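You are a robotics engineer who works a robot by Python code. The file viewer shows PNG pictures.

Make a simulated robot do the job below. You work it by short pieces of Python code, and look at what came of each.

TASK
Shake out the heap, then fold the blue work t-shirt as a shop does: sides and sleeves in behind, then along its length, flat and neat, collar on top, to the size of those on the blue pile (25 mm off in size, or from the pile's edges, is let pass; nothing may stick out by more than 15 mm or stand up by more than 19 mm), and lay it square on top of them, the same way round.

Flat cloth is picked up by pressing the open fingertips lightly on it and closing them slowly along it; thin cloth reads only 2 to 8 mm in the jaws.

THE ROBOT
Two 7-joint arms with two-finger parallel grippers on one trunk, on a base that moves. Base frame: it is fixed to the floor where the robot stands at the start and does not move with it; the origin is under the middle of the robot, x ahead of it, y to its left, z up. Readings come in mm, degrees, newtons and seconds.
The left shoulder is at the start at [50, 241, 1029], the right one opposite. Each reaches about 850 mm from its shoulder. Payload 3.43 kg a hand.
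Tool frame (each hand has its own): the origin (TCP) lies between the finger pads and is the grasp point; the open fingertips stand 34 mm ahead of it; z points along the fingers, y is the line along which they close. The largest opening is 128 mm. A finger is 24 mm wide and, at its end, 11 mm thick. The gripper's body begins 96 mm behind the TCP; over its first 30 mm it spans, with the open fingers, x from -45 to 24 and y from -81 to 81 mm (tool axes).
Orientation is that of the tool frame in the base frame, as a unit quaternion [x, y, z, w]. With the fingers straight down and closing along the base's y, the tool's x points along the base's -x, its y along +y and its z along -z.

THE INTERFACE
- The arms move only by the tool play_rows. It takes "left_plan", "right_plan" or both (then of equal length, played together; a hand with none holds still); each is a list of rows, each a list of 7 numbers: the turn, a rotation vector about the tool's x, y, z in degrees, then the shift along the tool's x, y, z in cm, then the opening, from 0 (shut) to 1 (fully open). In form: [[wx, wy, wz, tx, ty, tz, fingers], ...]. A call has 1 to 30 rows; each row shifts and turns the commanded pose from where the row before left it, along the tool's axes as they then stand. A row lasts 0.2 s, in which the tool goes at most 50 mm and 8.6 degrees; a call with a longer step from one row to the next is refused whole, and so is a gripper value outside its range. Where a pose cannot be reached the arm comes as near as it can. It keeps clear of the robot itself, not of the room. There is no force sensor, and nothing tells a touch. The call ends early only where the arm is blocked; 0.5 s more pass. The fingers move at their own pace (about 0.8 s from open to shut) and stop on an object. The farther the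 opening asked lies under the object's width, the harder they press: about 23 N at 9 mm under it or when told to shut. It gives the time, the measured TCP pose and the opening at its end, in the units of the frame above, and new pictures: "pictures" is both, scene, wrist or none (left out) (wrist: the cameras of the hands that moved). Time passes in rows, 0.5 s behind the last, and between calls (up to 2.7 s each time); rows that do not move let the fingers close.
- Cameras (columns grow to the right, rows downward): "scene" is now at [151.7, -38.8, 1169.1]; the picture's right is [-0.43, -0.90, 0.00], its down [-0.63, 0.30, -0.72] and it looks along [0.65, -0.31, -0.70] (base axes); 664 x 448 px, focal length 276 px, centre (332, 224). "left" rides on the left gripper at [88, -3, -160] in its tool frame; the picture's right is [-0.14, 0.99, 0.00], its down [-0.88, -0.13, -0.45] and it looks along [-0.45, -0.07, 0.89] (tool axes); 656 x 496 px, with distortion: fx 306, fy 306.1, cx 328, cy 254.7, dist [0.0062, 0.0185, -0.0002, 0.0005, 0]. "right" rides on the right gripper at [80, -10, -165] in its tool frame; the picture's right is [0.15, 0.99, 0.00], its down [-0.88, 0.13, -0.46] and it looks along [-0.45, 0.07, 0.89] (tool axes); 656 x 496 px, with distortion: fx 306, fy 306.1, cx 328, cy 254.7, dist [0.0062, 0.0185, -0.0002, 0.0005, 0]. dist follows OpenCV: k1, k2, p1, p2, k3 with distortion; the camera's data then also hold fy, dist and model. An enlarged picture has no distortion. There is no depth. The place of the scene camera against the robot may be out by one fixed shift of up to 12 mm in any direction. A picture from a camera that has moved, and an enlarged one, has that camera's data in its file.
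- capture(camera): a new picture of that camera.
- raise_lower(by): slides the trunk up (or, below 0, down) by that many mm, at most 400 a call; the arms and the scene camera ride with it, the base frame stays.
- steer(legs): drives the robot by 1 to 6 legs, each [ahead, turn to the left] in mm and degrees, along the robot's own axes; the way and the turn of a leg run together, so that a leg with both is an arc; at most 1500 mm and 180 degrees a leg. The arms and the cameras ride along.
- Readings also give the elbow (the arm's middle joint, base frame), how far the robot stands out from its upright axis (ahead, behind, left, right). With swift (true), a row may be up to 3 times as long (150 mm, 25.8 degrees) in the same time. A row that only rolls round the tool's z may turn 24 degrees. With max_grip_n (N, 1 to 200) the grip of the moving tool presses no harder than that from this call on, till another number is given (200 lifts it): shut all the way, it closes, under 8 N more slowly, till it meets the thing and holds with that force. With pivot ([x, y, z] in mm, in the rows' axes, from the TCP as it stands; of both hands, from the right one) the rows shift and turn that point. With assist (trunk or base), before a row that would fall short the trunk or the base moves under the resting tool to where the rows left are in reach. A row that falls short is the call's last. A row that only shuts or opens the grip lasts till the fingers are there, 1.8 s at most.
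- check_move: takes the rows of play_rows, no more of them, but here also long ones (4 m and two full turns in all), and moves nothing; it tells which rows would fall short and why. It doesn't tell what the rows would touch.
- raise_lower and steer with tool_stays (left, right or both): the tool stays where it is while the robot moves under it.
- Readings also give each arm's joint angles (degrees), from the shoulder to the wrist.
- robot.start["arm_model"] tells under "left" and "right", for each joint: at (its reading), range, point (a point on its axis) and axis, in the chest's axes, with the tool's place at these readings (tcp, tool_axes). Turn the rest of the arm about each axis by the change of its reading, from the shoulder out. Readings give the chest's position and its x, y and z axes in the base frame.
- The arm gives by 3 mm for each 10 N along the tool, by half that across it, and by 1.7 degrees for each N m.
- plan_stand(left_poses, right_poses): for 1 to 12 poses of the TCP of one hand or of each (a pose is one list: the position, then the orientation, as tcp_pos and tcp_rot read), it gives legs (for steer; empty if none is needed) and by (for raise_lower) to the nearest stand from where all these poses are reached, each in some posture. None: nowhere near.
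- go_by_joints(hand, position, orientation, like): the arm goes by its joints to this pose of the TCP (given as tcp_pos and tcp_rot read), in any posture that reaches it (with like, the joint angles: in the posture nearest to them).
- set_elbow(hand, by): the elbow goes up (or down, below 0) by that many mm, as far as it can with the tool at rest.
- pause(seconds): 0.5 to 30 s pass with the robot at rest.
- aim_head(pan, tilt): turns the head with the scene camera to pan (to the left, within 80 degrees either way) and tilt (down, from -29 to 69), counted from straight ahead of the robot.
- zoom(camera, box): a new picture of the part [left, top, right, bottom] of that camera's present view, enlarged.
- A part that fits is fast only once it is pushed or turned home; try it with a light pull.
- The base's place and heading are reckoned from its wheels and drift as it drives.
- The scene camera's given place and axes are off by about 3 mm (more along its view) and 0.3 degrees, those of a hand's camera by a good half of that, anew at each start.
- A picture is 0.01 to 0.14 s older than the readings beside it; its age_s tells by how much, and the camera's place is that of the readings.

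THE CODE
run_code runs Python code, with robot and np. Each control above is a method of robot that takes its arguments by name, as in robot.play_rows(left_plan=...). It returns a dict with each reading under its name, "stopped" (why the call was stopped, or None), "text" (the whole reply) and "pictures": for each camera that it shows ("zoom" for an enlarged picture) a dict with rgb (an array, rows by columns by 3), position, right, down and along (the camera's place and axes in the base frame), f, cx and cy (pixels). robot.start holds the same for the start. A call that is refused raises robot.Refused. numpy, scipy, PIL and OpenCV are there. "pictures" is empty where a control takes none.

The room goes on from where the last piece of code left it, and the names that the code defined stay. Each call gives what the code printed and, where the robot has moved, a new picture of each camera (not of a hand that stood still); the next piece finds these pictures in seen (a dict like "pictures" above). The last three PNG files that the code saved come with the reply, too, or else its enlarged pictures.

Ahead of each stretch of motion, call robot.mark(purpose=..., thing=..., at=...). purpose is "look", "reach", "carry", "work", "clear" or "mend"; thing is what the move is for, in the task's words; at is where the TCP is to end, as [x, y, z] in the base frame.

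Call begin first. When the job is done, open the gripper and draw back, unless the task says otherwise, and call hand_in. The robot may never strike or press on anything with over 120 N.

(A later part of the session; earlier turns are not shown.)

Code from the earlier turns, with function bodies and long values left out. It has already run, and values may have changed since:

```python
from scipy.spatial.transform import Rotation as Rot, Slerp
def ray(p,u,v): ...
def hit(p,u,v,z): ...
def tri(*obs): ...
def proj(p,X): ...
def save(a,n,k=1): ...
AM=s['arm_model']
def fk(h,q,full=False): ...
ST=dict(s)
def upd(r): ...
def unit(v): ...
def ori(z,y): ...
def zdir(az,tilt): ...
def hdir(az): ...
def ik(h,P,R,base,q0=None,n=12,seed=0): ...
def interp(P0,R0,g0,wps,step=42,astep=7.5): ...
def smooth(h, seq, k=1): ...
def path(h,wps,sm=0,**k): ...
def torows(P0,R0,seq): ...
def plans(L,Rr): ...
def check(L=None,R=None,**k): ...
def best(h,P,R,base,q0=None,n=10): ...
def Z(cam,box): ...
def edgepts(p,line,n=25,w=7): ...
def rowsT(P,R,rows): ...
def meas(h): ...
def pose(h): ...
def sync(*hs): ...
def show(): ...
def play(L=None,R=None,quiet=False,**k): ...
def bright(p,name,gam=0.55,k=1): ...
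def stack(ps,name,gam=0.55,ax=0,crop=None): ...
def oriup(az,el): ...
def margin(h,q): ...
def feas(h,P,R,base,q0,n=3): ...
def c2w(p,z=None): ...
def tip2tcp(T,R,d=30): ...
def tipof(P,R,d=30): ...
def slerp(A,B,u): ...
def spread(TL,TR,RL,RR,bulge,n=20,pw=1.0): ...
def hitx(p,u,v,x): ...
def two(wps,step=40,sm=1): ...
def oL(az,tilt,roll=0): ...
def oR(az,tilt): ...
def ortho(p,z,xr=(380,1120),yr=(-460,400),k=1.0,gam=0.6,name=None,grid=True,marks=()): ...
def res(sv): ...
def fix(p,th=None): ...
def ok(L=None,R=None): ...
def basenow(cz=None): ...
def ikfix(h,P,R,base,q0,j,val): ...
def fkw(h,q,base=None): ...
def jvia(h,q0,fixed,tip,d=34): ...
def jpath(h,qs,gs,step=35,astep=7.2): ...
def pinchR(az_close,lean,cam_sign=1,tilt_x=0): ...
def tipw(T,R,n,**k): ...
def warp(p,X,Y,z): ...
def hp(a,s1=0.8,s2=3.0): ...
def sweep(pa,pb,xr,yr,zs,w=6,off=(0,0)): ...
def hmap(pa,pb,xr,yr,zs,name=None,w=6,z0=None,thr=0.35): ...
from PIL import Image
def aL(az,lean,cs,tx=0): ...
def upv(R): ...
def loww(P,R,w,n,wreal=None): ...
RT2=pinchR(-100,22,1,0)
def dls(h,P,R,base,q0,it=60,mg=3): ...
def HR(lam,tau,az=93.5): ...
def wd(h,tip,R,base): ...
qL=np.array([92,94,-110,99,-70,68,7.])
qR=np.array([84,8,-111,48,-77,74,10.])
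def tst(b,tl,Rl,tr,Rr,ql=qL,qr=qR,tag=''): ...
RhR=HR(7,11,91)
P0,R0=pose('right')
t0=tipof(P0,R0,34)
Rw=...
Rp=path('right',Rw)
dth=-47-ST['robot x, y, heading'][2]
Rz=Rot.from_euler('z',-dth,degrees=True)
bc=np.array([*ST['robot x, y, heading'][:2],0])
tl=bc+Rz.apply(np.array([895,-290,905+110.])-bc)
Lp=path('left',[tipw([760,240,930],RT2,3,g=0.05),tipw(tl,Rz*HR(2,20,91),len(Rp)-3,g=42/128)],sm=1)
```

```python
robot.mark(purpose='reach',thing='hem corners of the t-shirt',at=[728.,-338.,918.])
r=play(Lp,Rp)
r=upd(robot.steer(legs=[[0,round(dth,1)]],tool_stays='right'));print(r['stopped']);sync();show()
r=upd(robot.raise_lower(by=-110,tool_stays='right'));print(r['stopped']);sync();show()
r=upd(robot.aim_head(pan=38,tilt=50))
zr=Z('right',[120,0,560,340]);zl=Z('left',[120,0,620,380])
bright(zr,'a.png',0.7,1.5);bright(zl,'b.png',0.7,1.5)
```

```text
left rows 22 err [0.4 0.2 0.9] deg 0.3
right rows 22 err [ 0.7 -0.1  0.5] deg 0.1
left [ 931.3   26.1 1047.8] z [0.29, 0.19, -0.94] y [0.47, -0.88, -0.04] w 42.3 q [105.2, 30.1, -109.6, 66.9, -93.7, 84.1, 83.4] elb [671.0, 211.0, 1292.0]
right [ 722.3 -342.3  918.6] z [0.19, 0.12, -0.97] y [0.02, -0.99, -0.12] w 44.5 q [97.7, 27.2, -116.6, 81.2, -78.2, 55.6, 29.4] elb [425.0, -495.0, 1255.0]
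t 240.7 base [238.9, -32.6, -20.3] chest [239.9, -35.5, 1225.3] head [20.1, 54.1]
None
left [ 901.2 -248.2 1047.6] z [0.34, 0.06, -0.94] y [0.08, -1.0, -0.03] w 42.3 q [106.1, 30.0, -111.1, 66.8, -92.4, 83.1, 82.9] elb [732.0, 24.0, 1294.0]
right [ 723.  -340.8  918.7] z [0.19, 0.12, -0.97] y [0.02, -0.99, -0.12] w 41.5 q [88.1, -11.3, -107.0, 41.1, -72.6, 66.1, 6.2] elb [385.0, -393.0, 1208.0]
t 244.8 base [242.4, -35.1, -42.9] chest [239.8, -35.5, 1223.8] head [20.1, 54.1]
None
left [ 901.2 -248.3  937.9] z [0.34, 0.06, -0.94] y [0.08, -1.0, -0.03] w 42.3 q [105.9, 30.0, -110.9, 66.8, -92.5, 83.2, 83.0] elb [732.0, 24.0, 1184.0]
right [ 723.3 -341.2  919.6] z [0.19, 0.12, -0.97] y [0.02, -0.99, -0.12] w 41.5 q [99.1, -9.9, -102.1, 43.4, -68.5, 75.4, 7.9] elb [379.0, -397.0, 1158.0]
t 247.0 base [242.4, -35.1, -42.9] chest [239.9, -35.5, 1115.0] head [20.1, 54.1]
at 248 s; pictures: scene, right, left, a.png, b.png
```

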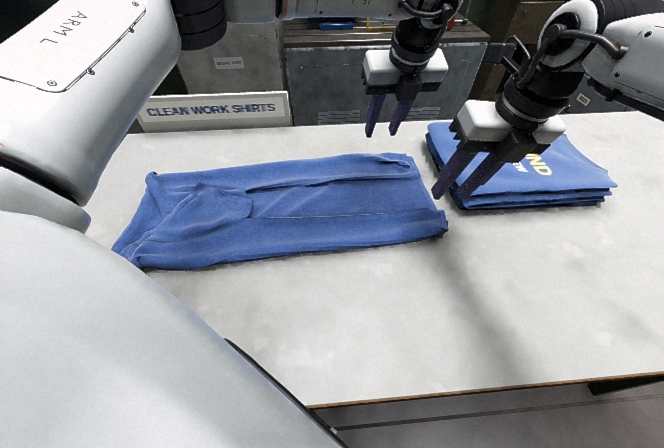

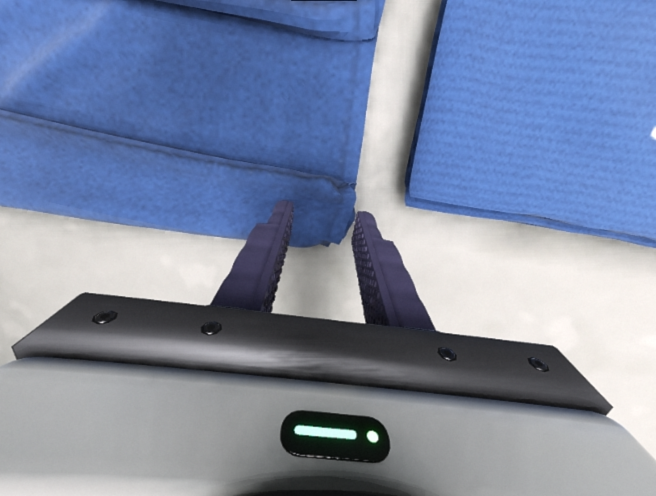

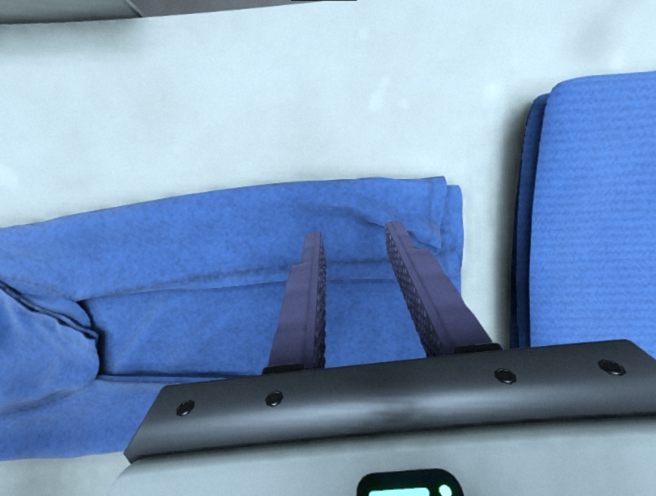

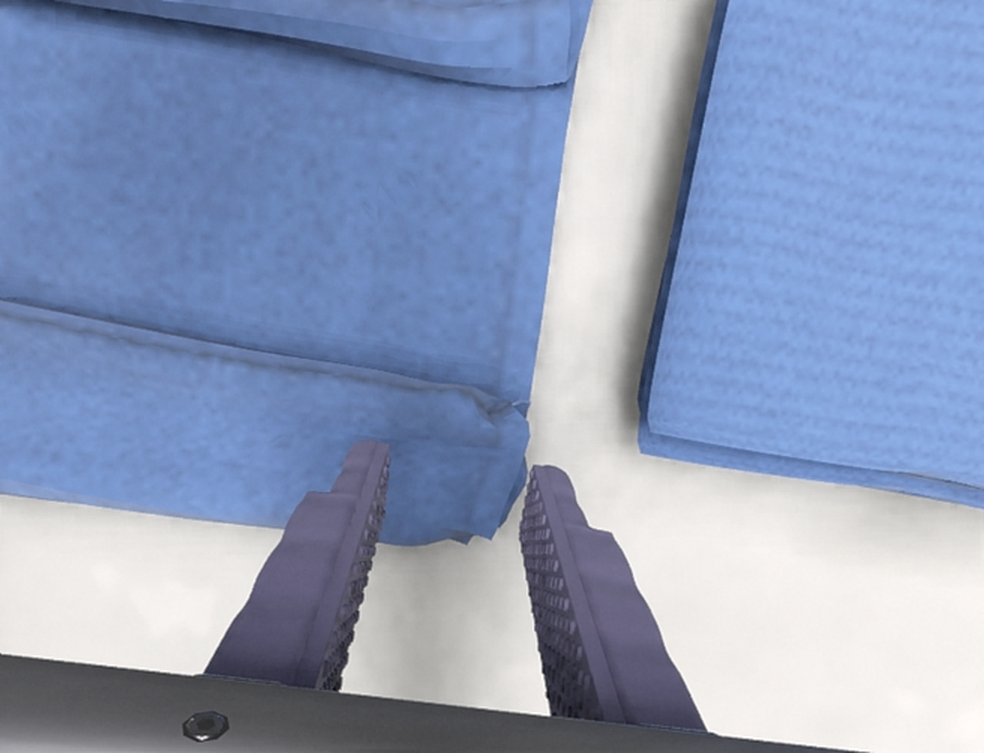

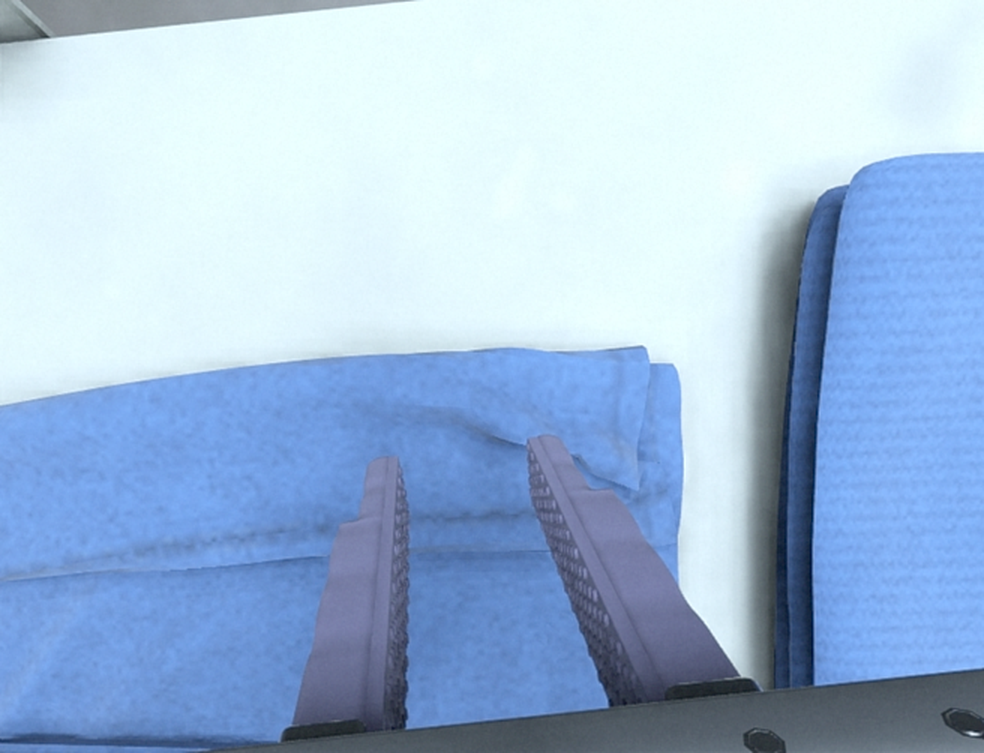

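```python
pl_=robot.capture(camera='left')['pictures']['left'];pr_=robot.capture(camera='right')['pictures']['right']
o1=ortho(zl,806,(820,1060),(-440,-200),2.6);o2=ortho(zr,806,(660,900),(-440,-200),2.6)
Image.fromarray(np.hstack([o1,o2])).save('a.png')
zA=Z('scene',[330,130,500,260]);bright(zA,'b.png',0.7,1.6)
for lam,tau,x,y in((7,15,915,-338),(7,18,912,-338),(5,20,912,-338)):
    R_=HR(lam,tau,90);print(lam,tau,wd('left',[x,y,801],R_,basenow()),ok(path('left',[tipw([x,y,850],R_,3),tipw([x,y,801],R_,2)])))
```

```text
7 15 627.7225773880207 (False, 'left hand would fall short: row 3 (row 3: the arm would meet the other arm; short by 15.0 mm and 1.0 degrees; no clear posture reaches the last pose from here; it does with the base 100.0 mm ahead and 0.0 to the left; it does with the tool turned by [-20.0, -20.0, -8.0] degrees about the base axes; with assist the robot looks for a place from which the rows are in reach)')
7 18 617.1773411826438 (False, 'left hand would fall short: row 3 (row 3: the arm would meet the other arm; short by 21.0 mm and 1.0 degrees; no clear posture reaches the last pose from here; it does with the base 100.0 mm ahead and 0.0 to the left and the trunk moved by -150.0; it does with the tool turned by [-10.0, -10.0, -5.0] degrees about the base axes; with assist the robot looks for a place from which the rows are in reach)')
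5 20 604.7031311760253 (False, 'left hand would fall short: row 3 (row 3: the arm would meet the other arm; short by 29.0 mm and 1.0 degrees; another posture of the arm reaches the last pose; with assist the robot looks for a place from which the rows are in reach)')
at 248 s; pictures: scene, a.png, b.png
```

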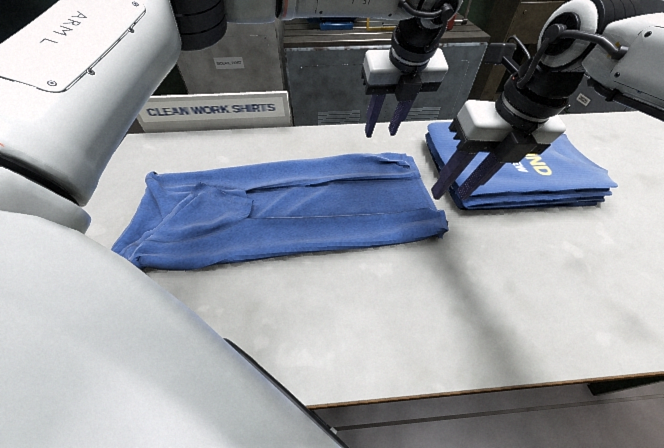

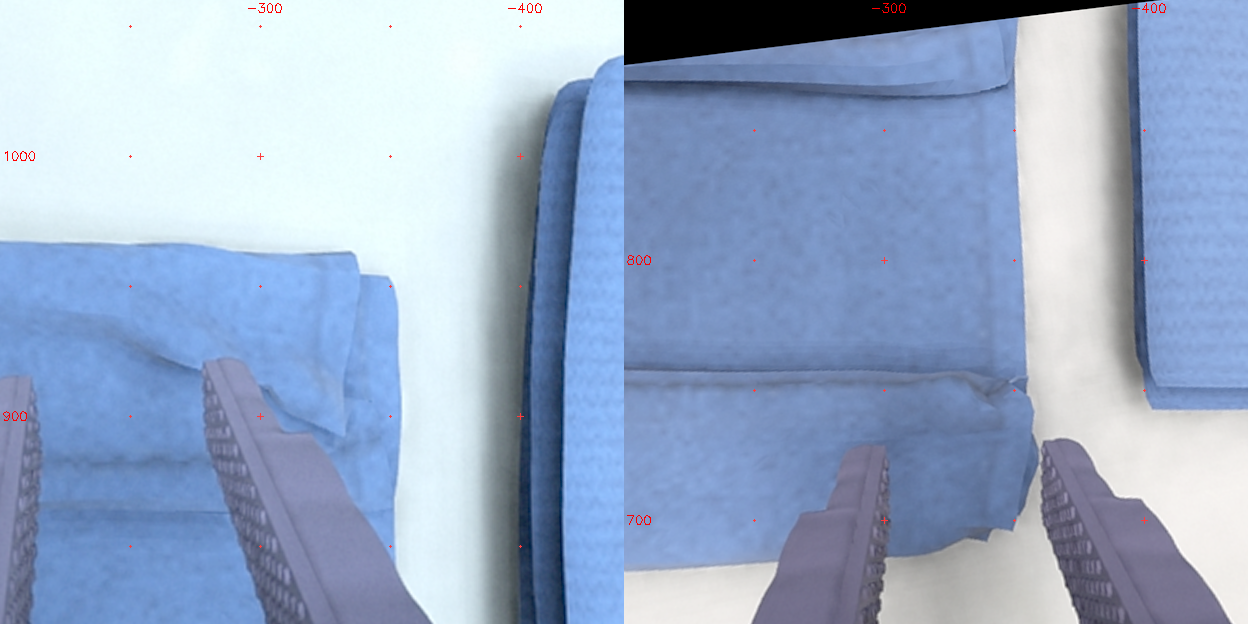

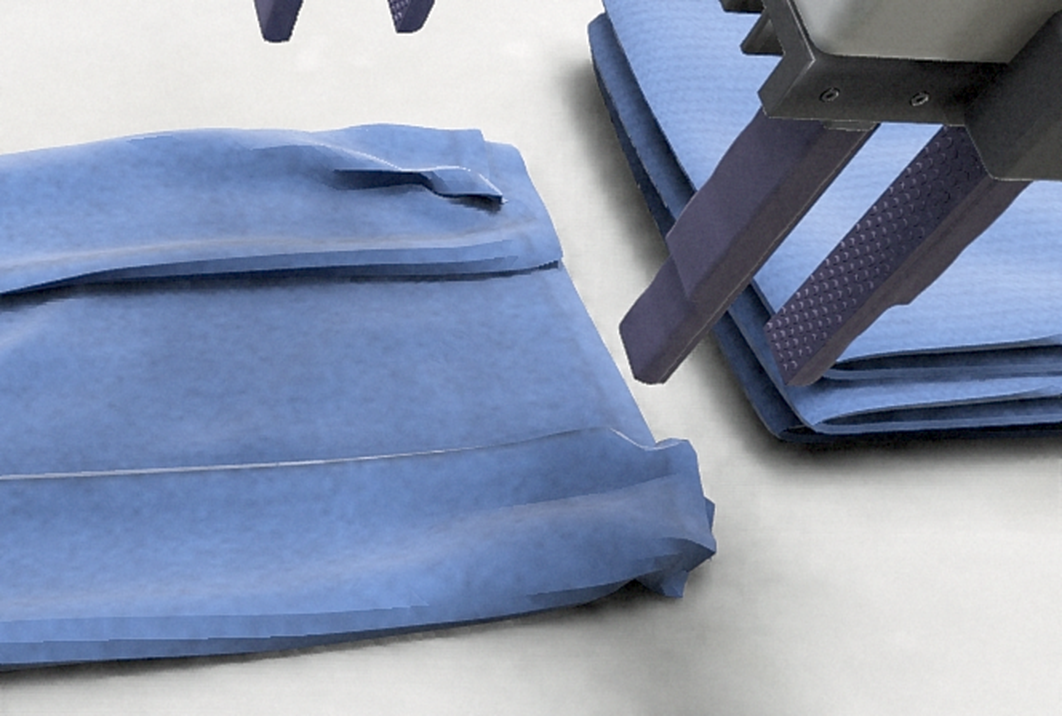

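```python
for xl,ll,tl_,xr,lr,tr_ in((912,5,20,718,7,20),(912,5,20,718,7,15),(915,5,20,712,7,17),(912,5,18,715,7,14),(920,5,22,712,7,22),(905,5,18,712,7,18)):
    RL_=HR(ll,tl_,90);RR_=HR(lr,tr_,90)
    L=path('left',[tipw([xl,-333,850],RL_,4),tipw([xl,-334,803],RL_,3),tipw([xl,-315,803],RL_,2)]);R=path('right',[tipw([xr,-338,850],RR_,4),tipw([xr,-340,803],RR_,3),tipw([xr,-322,803],RR_,2)])
    o_,t=ok(L,R);print(xl,ll,tl_,xr,lr,tr_,'%.0f %.0f'%(wd('left',[xl,-334,803],RL_,basenow()),wd('right',[xr,-340,803],RR_,basenow())),o_,'' if o_ else t[:170])
```

```text
912 5 20 718 7 20 601 532 True 
912 5 20 718 7 15 601 553 True 
915 5 20 712 7 17 603 538 True 
912 5 18 715 7 14 607 554 True 
920 5 22 712 7 22 601 518 True 
905 5 18 712 7 18 603 534 True
at 248 s; pictures: scene
```

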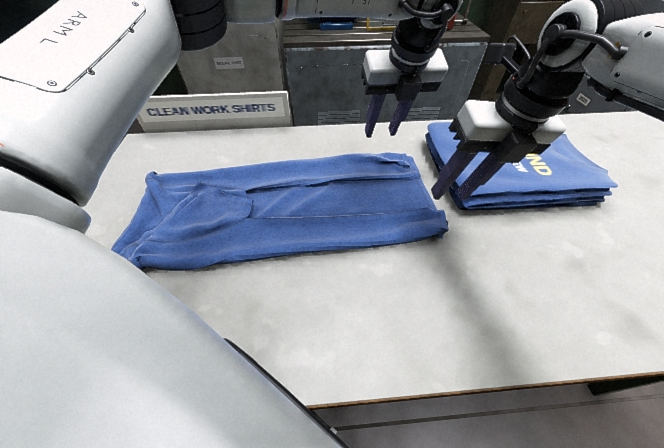

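```python
RhL=HR(6.5,18.5,90);RhR=HR(7,14,90)
def gath(h,R_,x,yo,yi,z0,first,n0=4):
    w=yi-yo
    return [loww(first,R_,w,n0),loww([x,yo,z0+9],R_,w,2),loww([x,yo,z0],R_,w,2),loww([x,yi-6,z0],R_,0,8,6),loww([x,yi-6,z0],R_,0,2,6)]
wl=gath('left',RhL,912,-360,-313,804.2,[912,-357,845]);wr=gath('right',RhR,717,-366,-321,803.6,[717,-366,845])
L=path('left',wl);R=path('right',wr);o_,t=ok(L,R);print(t)
if o_:
    robot.mark(purpose='reach',thing='hem corners of the t-shirt',at=[float(v) for v in R[-1][0]])
    r=play(L,R)
    robot.mark(purpose='work',thing='fold the t-shirt along its length',at=[690.,215.,860.])
    L=path('left',[tipw([912,-312,822],RhL,2),tipw([912,-303,850],RhL,2)]);R=path('right',[tipw([716,-320,822],RhR,2),tipw([715,-311,850],RhR,2)])
    r=play(L,R)
    zr=Z('right',[120,0,560,340]);zl=Z('left',[120,40,560,380]);zA=Z('scene',[330,120,500,260])
    bright(zr,'a.png',0.7,1.5);bright(zl,'b.png',0.7,1.5);bright(zA,'c.png',0.7,1.5)
```

```text
every row is in reach
left rows 18 err [-0.5 -2.5  3.2] deg 0.4
right rows 18 err [-0.6 -1.1  1.3] deg 0.5
left [ 900.7 -322.2  839.8] z [0.32, 0.1, -0.94] y [0.0, -0.99, -0.11] w 7.5 q [90.5, 8.6, -110.4, 32.7, -92.2, 78.0, 68.5] elb [686.0, -85.0, 1110.0]
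right [ 708.2 -329.1  838. ] z [0.25, 0.11, -0.96] y [0.0, -0.99, -0.11] w 6.3 q [93.5, -4.3, -107.1, 58.3, -75.5, 61.7, 17.7] elb [365.0, -425.0, 1127.0]
t 252.0 base [242.4, -35.1, -42.9] chest [239.1, -35.5, 1113.7] head [37.9, 49.9]
left rows 4 err [ 0.2 -0.  -0.1] deg 0.3
right rows 4 err [-0.5  0.1 -0.6] deg 0.3
left [ 901.4 -306.7  881.9] z [0.31, 0.11, -0.94] y [0.0, -0.99, -0.11] w 4.2 q [95.9, 13.8, -109.9, 41.7, -91.9, 82.0, 70.7] elb [701.0, -61.0, 1139.0]
right [ 706.3 -314.9  882.1] z [0.24, 0.12, -0.96] y [-0.0, -0.99, -0.13] w 3.6 q [97.9, -3.8, -104.4, 61.0, -73.5, 65.2, 19.8] elb [362.0, -425.0, 1151.0]
t 253.5 base [242.4, -35.1, -42.9] chest [239.9, -35.5, 1113.7] head [37.9, 49.9]
at 253 s; pictures: scene, right, left, a.png, b.png, c.png
```

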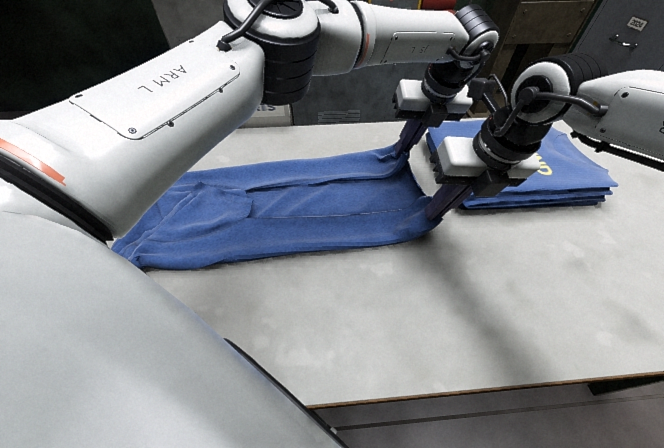

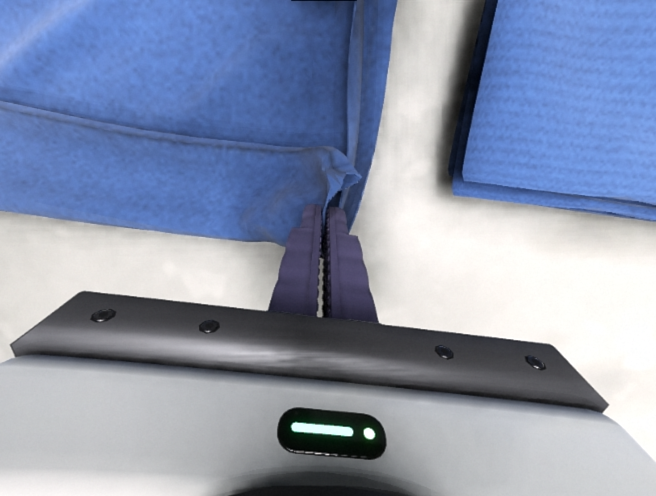

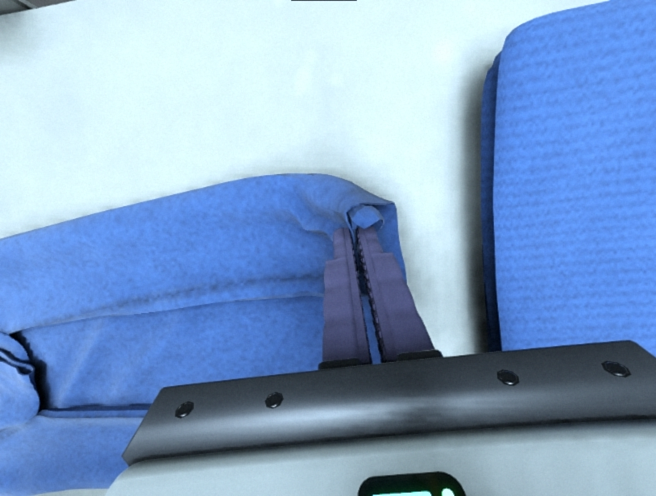

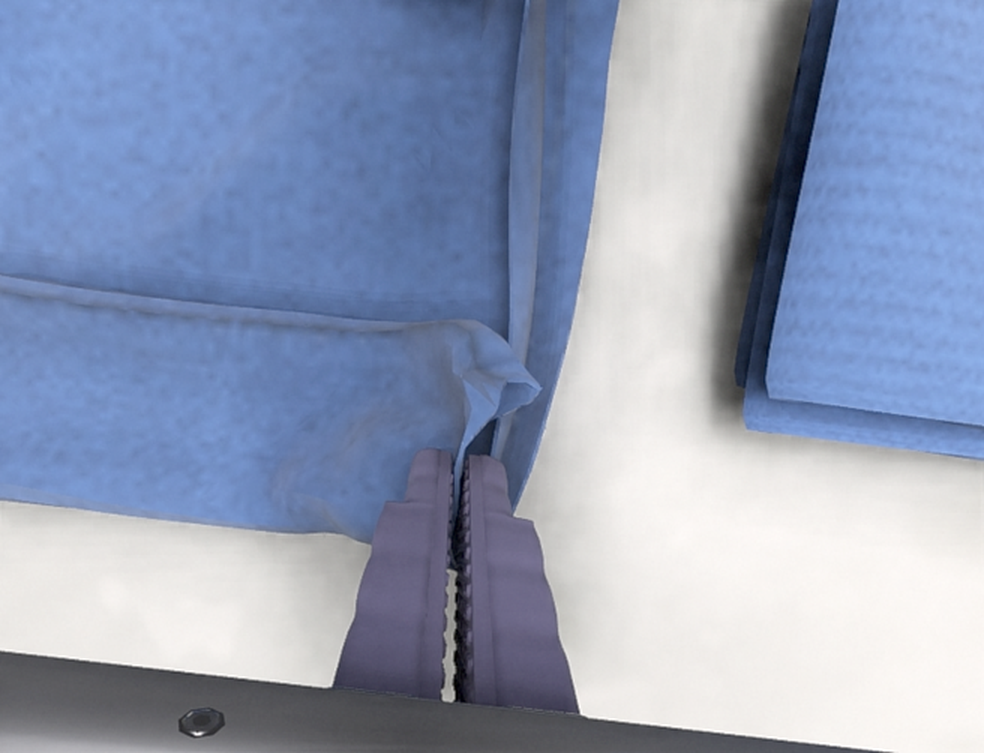

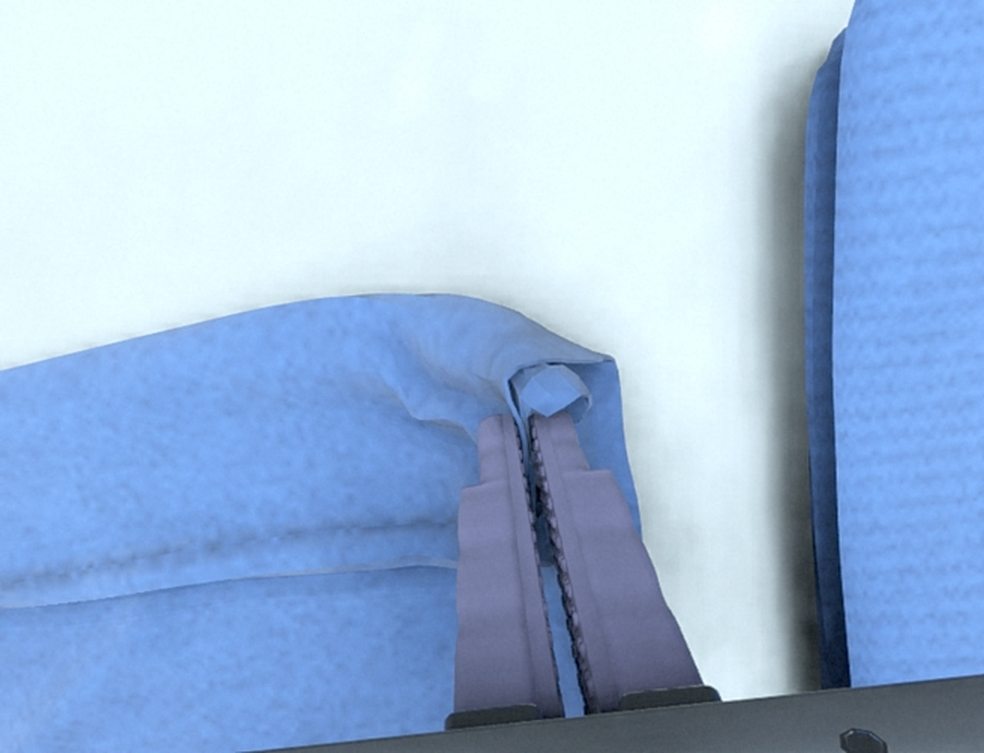

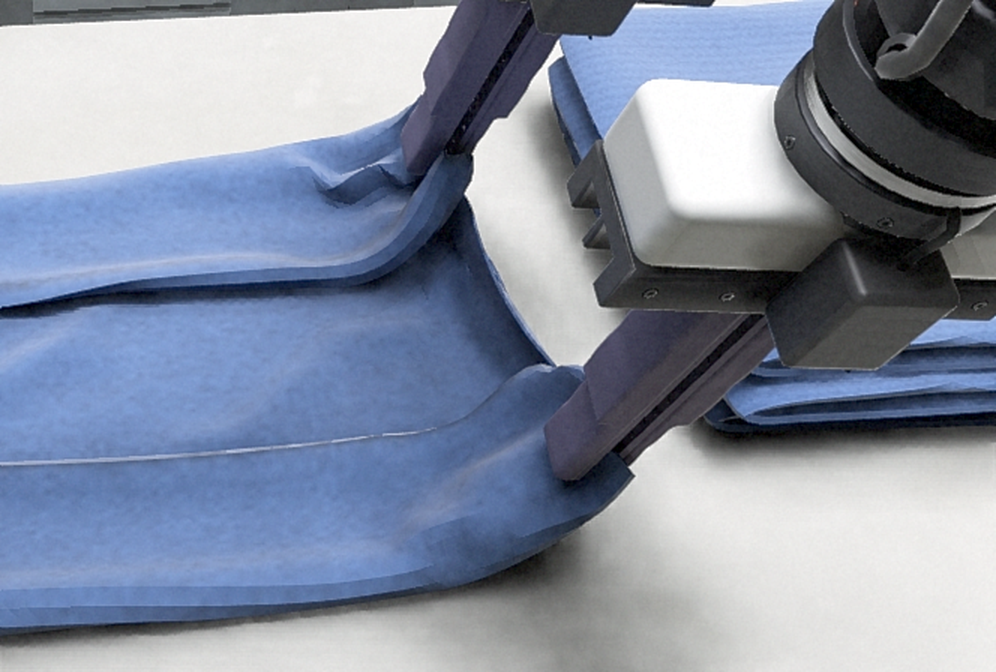

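```python
def qnow(h): 
    return np.array([v for k,v in ST.items() if h in k and 'joint' in k and 'allow' not in k][0],float)
print(qnow('left'),qnow('right'))
ql,qr=qnow('left'),qnow('right');cz=1114
seq=[(-43,[908,-245,935],(4,20),[711,-252,935],(4,17)),(-43,[903,-158,1020],(0,24),[706,-165,1020],(0,22)),(-43,[898,-45,1055],(-6,28),[701,-52,1055],(-6,27)),(-43,[895,15,1047],(-10,30),[698,8,1047],(-10,30))]
for th in (-30,-15,0,10,18): seq.append((th,)+seq[3][1:])
seq+=[(16,[891,90,1015],(-20,30),[694,83,1015],(-15,30)),(16,[888,168,935],(-32,30),[691,161,935],(-20,30)),(16,[886,207,830],(-40,30),[689,200,830],(-26,30)),(16,[886,245,850],(-40,30),[689,225,860],(-20,30))]
for th,tl,al,tr,ar in seq:
    ql,qr=tst((240,-35,th,cz),tl,HR(*al,90),tr,HR(*ar,90),ql,qr)
```

```text
[  95.9   13.8 -109.9   41.7  -91.9   82.    70.7] [  97.9   -3.8 -104.4   61.   -73.5   65.2   19.8]
 (240, -35, -43, 1114) L 0 532 [ 108   30 -109   67  -92   87   77] R 0 526 [ 109   -7 -101   69  -73   69   31]
 (240, -35, -43, 1114) L 0 467 [ 122   48 -108   88  -93   92   79] R 0 523 [121 -15 -95  70 -72  72  42]
 (240, -35, -43, 1114) L 0 396 [ 133   71 -107  107  -97   97   76] R 49 546 [124 -20 -83  77 -85  77  59]
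 (240, -35, -43, 1114) L 0 362 [ 136   86 -106  115 -100   97   70] R 113 563 [133 -20 -85  81 -85  69  70]
 (240, -35, -30, 1114) L 0 403 [ 129   64 -108  105  -94   83   72] R 47 536 [128 -20 -88  78 -85  79  71]
 (240, -35, -15, 1114) L 0 459 [ 122   41 -106   90  -89   74   67] R 0 499 [128 -16 -94  78 -83  87  76]
 (240, -35, 0, 1114) L 0 520 [ 116   17 -101   71  -85   70   58] R 0 455 [129  -1 -98  91 -81  90  87]
 (240, -35, 10, 1114) L 0 560 [113   1 -98  55 -82  69  48] R 0 422 [ 130    9 -100  100  -80   93   93]
 (240, -35, 18, 1114) L 0 591 [111 -14 -95  37 -79  70  38] R 0 394 [ 132   17 -102  107  -79   96   98]
 (240, -35, 16, 1114) L 0 549 [105   9 -94  60 -79  61  40] R 0 464 [ 126   -3 -104   89  -80   96   96]
 (240, -35, 16, 1114) L 0 538 [ 92  24 -90  64 -73  52  27] R 0 535 [105 -20 -99  65 -99 106  92]
 (240, -35, 16, 1114) L 0 559 [ 76  26 -83  55 -64  47   7] R 52 595 [  82  -20  -94   62 -124  108   89]
 (240, -35, 16, 1114) L 0 567 [ 78  28 -81  51 -62  52   3] R 57 594 [  82  -20  -86   62 -128  111   89]
at 253 s; pictures: none, as the robot has not moved
```

```python
wl=[tipw([910,-312,900],HR(5,21,90),2),tipw([906,-316,970],HR(3,24,90),3),tipw([902,-308,1035],HR(0,27,90),3)]
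wr=[tipw([712,-319,900],HR(5,17,90),2),tipw([708,-323,970],HR(3,21,90),3),tipw([704,-315,1035],HR(0,25,90),3)]
L=path('left',wl,sm=1);R=path('right',wr,sm=1);o_,t=ok(L,R);print(t)
if o_:
    r=play(L,R)
    zr=Z('right',[60,0,560,380]);zl=Z('left',[0,40,560,420]);zA=Z('scene',[120,60,520,330])
    bright(zr,'a.png',0.7,1.5);bright(zl,'b.png',0.7,1.5);bright(zA,'c.png',0.7,1.5)
```

```text
every row is in reach
left rows 8 err [ 0.   0.1 -0.8] deg 0.2
right rows 8 err [ 0.3  0.8 -0.7] deg 0.2
left [ 886.6 -307.9 1064.5] z [0.45, -0.0, -0.89] y [-0.0, -1.0, 0.0] w 4.2 q [115.4, 18.6, -108.5, 55.4, -91.0, 89.4, 75.9] elb [696.0, -21.0, 1236.0]
right [ 689.9 -314.2 1065.1] z [0.42, 0.0, -0.91] y [0.0, -1.0, 0.0] w 3.6 q [118.5, 3.1, -98.1, 74.0, -72.4, 69.9, 28.1] elb [314.0, -431.0, 1259.0]
t 255.5 base [242.4, -35.1, -42.9] chest [240.1, -35.3, 1113.1] head [37.9, 49.9]
at 256 s; pictures: scene, right, left, a.png, b.png, c.png
```

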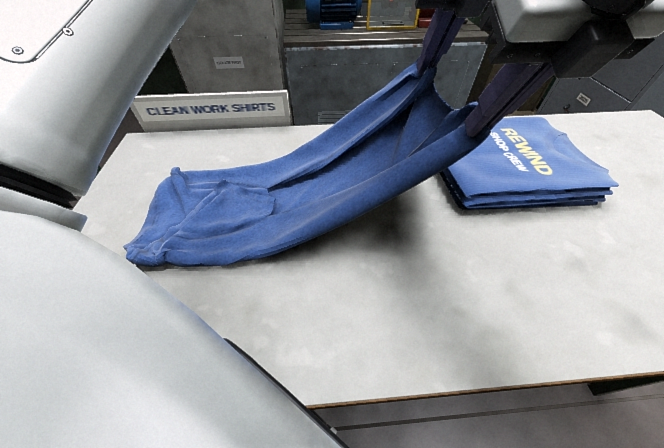

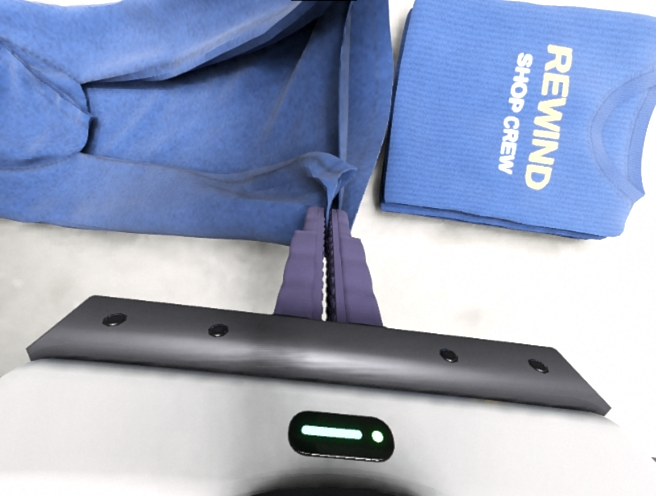

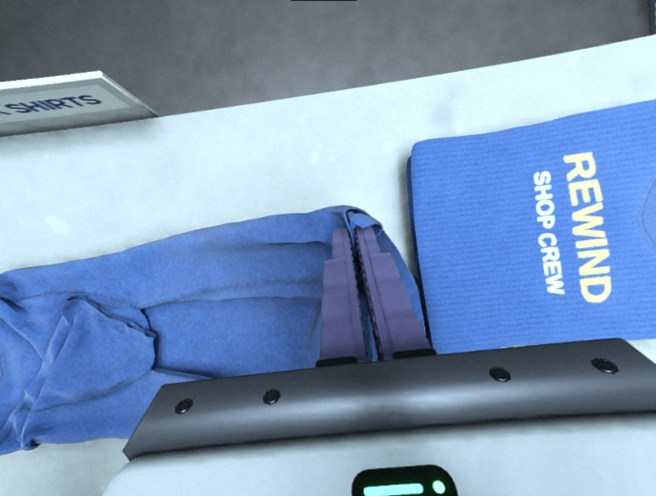

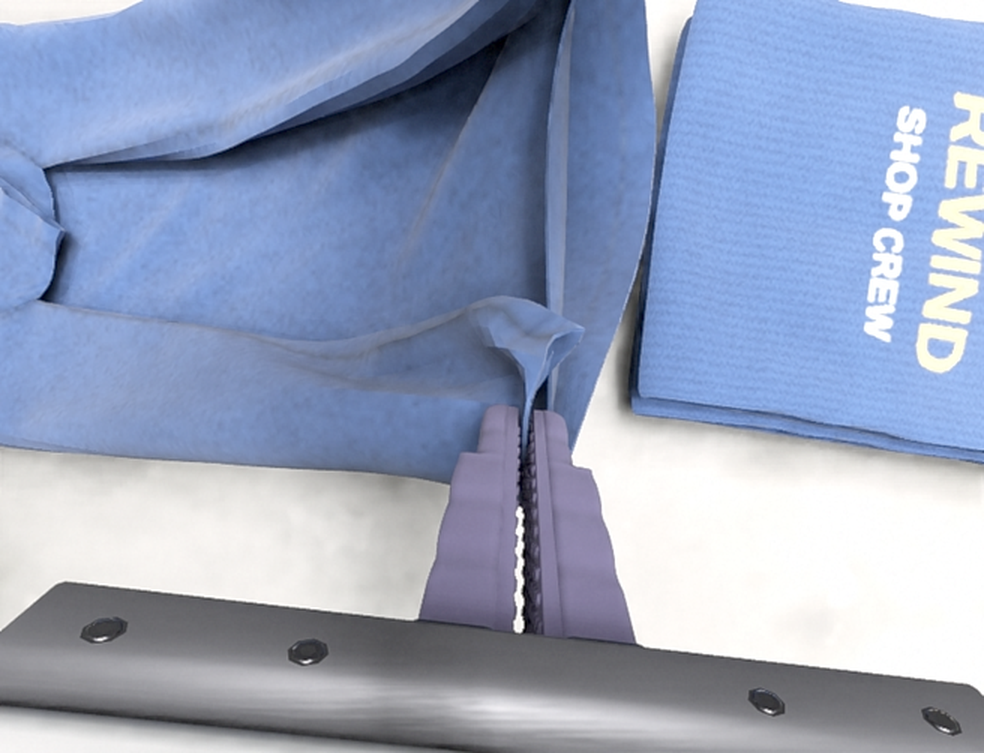

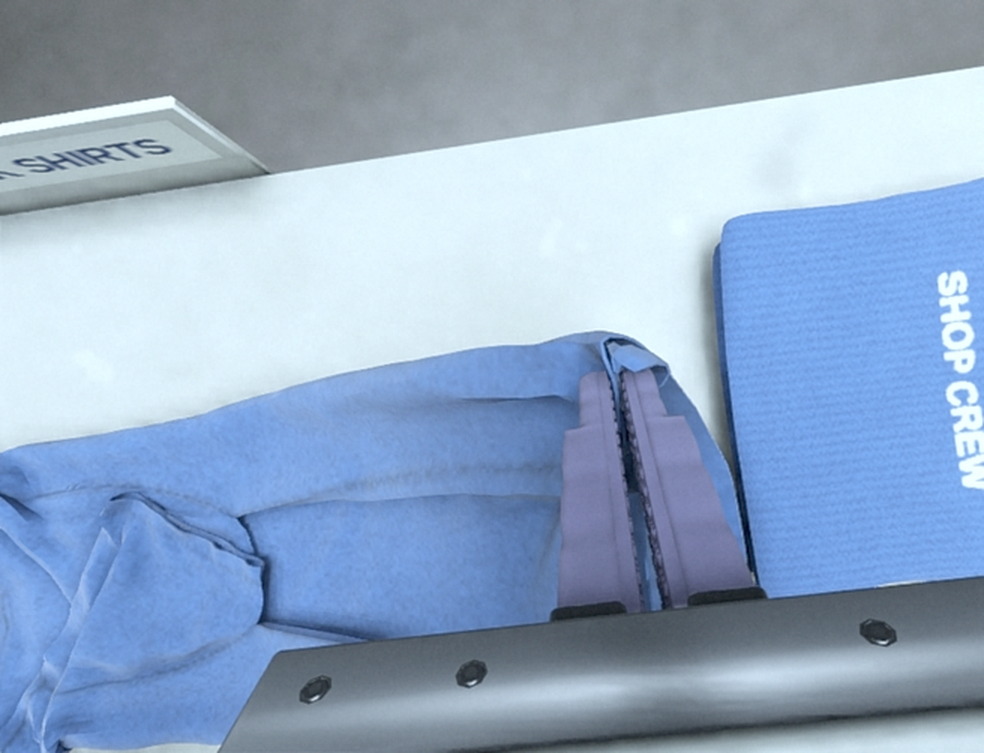

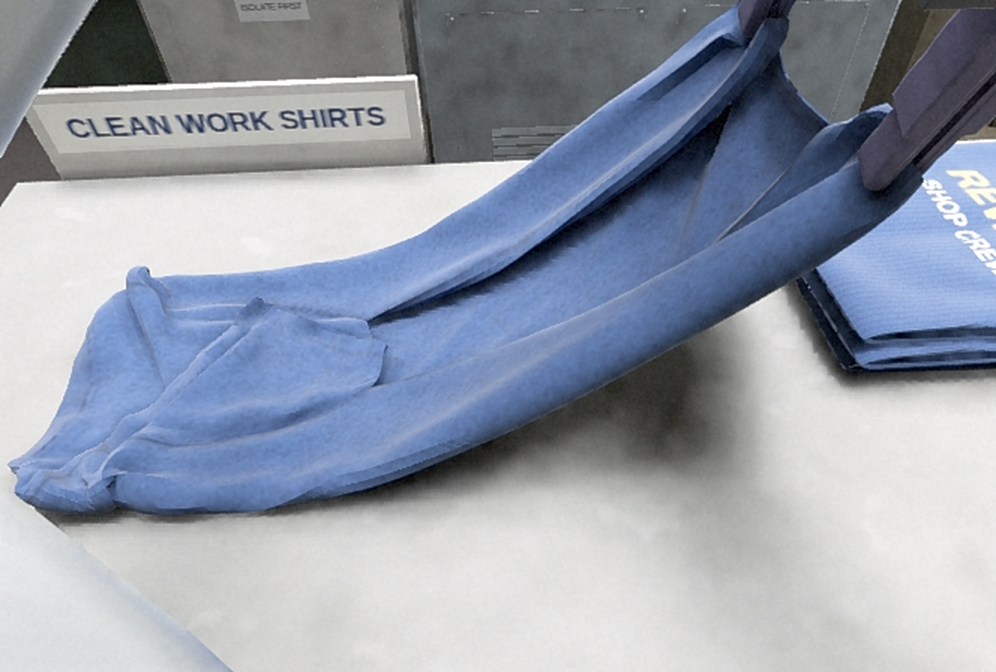

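```python
o=ortho(fix(zA),812,(620,1000),(-200,300),2,name='a.png')
pl_=robot.capture(camera='left')['pictures']['left'];pr_=robot.capture(camera='right')['pictures']['right']
zp=Z('right',[360,0,656,260]);zq=Z('left',[380,80,656,360])
o1=ortho(zp,856,(720,1060),(-790,-360),1.5);o2=ortho(zq,856,(720,1060),(-790,-360),1.5)
Image.fromarray(np.hstack([o1,o2])).save('b.png')
zl2=Z('left',[0,220,260,470]);o=ortho(zl2,812,(620,1000),(-200,300),2,name='c.png')
```

```text
at 256 s; pictures: a.png, b.png, c.png
```

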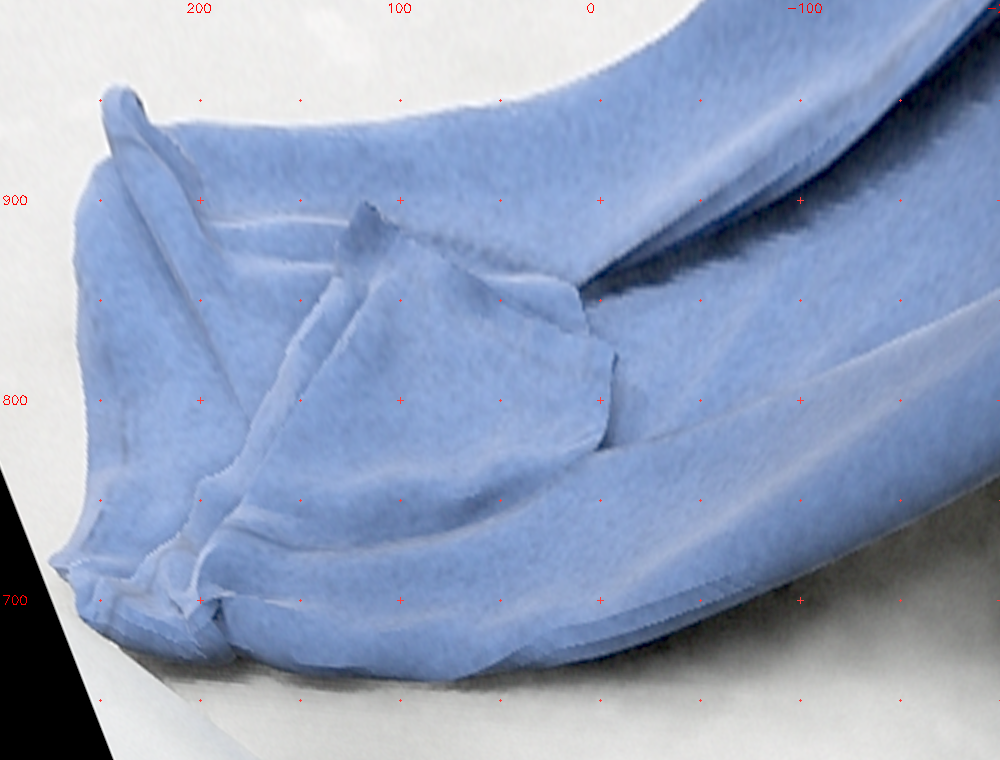

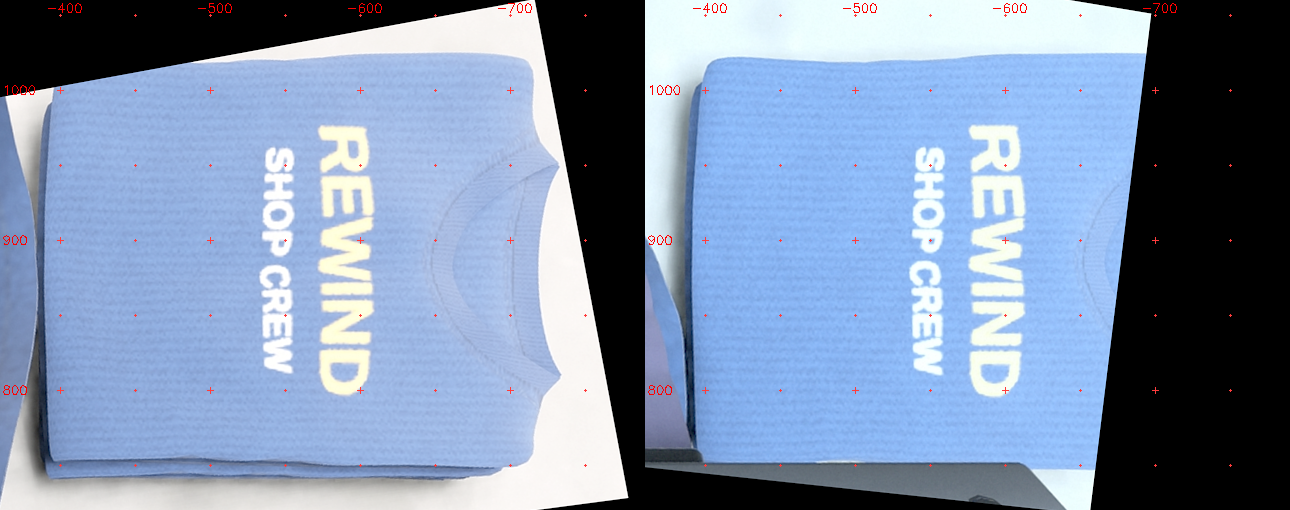

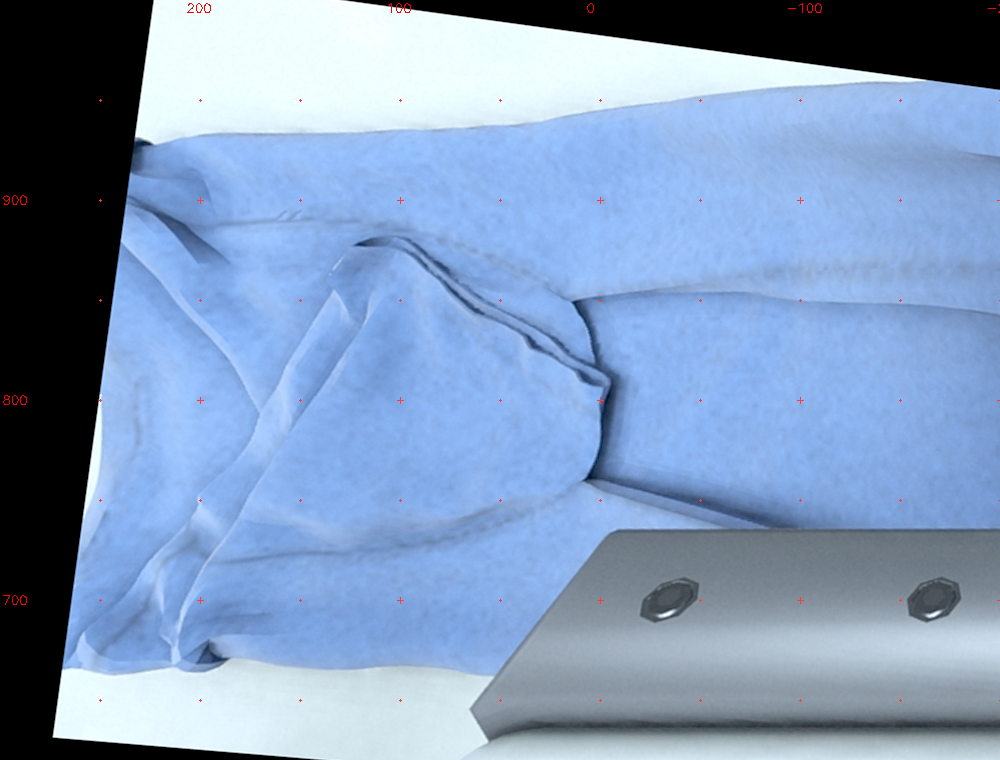

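```python
ql,qr=qnow('left'),qnow('right');cz=1114
mL,mR=[897,-45,1040],[699,-50,1040];aLm,aRm=(-28,33),(16,28)
seq=[(-43,[900,-180,1040],(-14,30),[702,-186,1040],(8,27)),(-43,mL,aLm,mR,aRm)]
for th in (-30,-15,0,12,23): seq.append((th,mL,aLm,mR,aRm))
for th in (20,24):
  seq+=[(th,[893,70,1005],(-32,33),[695,64,1005],(2,28)),(th,[890,150,930],(-37,33),[692,145,930],(-10,28)),(th,[888,193,835],(-40,33),[690,190,835],(-20,28)),(th,[888,230,860],(-40,33),[690,215,870],(-12,28))]
for th,tl,al,tr,ar in seq:
    ql,qr=tst((240,-35,th,cz),tl,HR(*al,90),tr,HR(*ar,90),ql,qr)
wl=[tipw([900,-180,1042],HR(-14,30,90),4),tipw(mL,HR(*aLm,90),4)];wr=[tipw([702,-186,1042],HR(8,27,90),4),tipw(mR,HR(*aRm,90),4)]
L=path('left',wl,sm=1);R=path('right',wr,sm=1);print(ok(L,R))
```

```text
(240, -35, -43, 1114) L 0 426 [ 125   54 -109   99  -98   82   90] R 0 496 [121  -4 -94  79 -71  64  44]
 (240, -35, -43, 1114) L 0 337 [ 133   91 -107  121 -102   79   82] R 0 503 [123 -17 -91  77 -71  58  58]
 (240, -35, -30, 1114) L 0 379 [ 127   68 -111  111  -98   65   84] R 0 464 [125  -3 -96  89 -73  57  69]
 (240, -35, -15, 1114) L 0 437 [ 120   44 -108   96  -92   55   80] R 0 414 [ 129   12 -102  102  -77   58   81]
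 (240, -35, 0, 1114) L 0 498 [ 113   21 -102   78  -85   52   70] R 0 360 [ 135   28 -108  115  -79   61   91]
 (240, -35, 12, 1114) L 0 547 [109   2 -97  60 -79  52  57] R 0 315 [ 142   41 -112  125  -81   66   98]
 (240, -35, 23, 1114) L 0 590 [106 -18 -91  38 -74  56  42] R 0 275 [ 149   54 -116  134  -81   74  103]
 (240, -35, 20, 1114) L 0 548 [101   8 -92  60 -74  50  40] R 0 383 [ 137   15 -114  110  -77   75  107]
 (240, -35, 20, 1114) L 0 544 [ 89  19 -89  62 -70  46  26] R 0 476 [ 125  -10 -118   85  -76   80  103]
 (240, -35, 20, 1114) L 0 562 [ 77  20 -85  54 -65  43   9] R 3 554 [  81  -20  -90   59 -125  110   90]
 (240, -35, 20, 1114) L 0 568 [ 79  22 -83  51 -63  48   5] R 0 545 [  85  -19  -85   61 -125  108   92]
 (240, -35, 24, 1114) L 0 565 [100   1 -91  53 -72  52  35] R 0 368 [ 101   23  -76  114 -101  112  110]
 (240, -35, 24, 1114) L 0 561 [ 89  11 -88  54 -68  48  21] R 0 462 [  97    1  -88   89 -107  111  105]
 (240, -35, 24, 1114) L 0 579 [ 77  12 -84  45 -64  46   4] R 0 540 [  88  -16  -99   63 -111  106   96]
 (240, -35, 24, 1114) L 0 584 [ 79  13 -81  42 -62  51   0] R 0 531 [  92  -13  -94   67 -111  104   99]
(False, "right hand would fall short: row 8 (row 8: the arm would meet the robot's body; short by 22.0 mm and 1.0 degrees; the last pose is in reach with the trunk moved by 100.0 mm; with assist the robot looks for a place from which the rows are in reach)")
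at 256 s; pictures: scene
```

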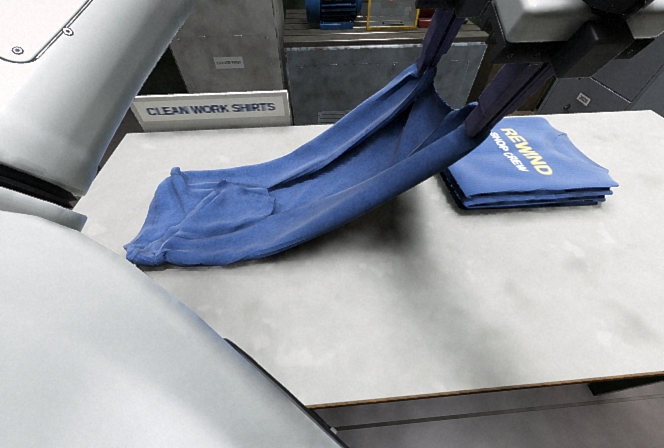

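```python
wl=[tipw([901,-210,1042],HR(-10,29,90),3),tipw([899,-115,1038],HR(-24,31,90),3)];wr=[tipw([703,-216,1042],HR(4,26,90),3),tipw([701,-121,1038],HR(8,27,90),3)]
L=path('left',wl,sm=1);R=path('right',wr,sm=1);o_,t=ok(L,R);print(t)
ql,qr=qnow('left'),qnow('right')
for th in(-43,-20,0,8): ql,qr=tst((240,-35,th,1114),[899,-115,1038],HR(-24,31,90),[701,-121,1038],HR(8,27,90),ql,qr)
if o_:
    r=play(L,R)
    r=upd(robot.steer(legs=[[0,48]],tool_stays='both'));print(r['stopped']);print(meas('left')[0]-pose('left')[0],meas('right')[0]-pose('right')[0]);sync();show()
    r=upd(robot.aim_head(pan=0,tilt=44))
    zr=Z('right',[60,0,560,380]);zl=Z('left',[0,40,560,420])
    bright(zr,'a.png',0.7,1.5);bright(zl,'b.png',0.7,1.5)
```

```text
every row is in reach
 (240, -35, -43, 1114) L 0 369 [ 129   74 -108  113 -101   77   89] R 0 502 [123 -12 -93  77 -71  64  51]
 (240, -35, -20, 1114) L 0 457 [ 118   37 -105   91  -93   62   84] R 0 426 [ 128   12 -102   99  -75   64   69]
 (240, -35, 0, 1114) L 0 539 [111   6 -98  64 -86  59  68] R 0 353 [ 136   35 -109  117  -78   69   82]
 (240, -35, 8, 1114) L 0 571 [108  -7 -95  49 -82  60  58] R 0 323 [ 141   44 -112  124  -79   73   86]
left rows 6 err [-0.6 -0.3 -0.2] deg 0.3
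right rows 6 err [ 0.   0.2 -0.2] deg 0.2
left [ 880.9 -103.4 1064.4] z [0.52, -0.35, -0.78] y [0.0, -0.91, 0.41] w 4.1 q [126.6, 74.7, -105.5, 113.4, -101.7, 78.2, 88.9] elb [703.0, 264.0, 1169.0]
right [ 685.6 -125.  1067.8] z [0.46, 0.12, -0.88] y [-0.0, -0.99, -0.14] w 3.6 q [122.9, -12.4, -92.7, 77.0, -71.7, 64.0, 50.8] elb [354.0, -354.0, 1275.0]
t 257.8 base [242.4, -35.1, -42.9] chest [240.0, -35.7, 1113.1] head [38.0, 49.9]
None
[ 0.3  1.3 -0.2] [ 0.3  1.4 -0.9]
left [ 881.8 -101.8 1064.4] z [0.52, -0.35, -0.78] y [0.0, -0.91, 0.4] w 4.1 q [108.3, -2.0, -94.1, 55.2, -85.6, 60.3, 62.2] elb [564.0, 204.0, 1209.0]
right [ 685.9 -123.8 1067.1] z [0.45, 0.13, -0.88] y [0.01, -0.99, -0.14] w 3.6 q [137.6, 40.6, -109.4, 121.2, -78.9, 72.4, 84.3] elb [499.0, -443.0, 1292.0]
t 265.4 base [239.1, -37.6, 5.0] chest [239.9, -35.7, 1113.5] head [37.9, 49.9]
at 267 s; pictures: scene, right, left, a.png, b.png
```

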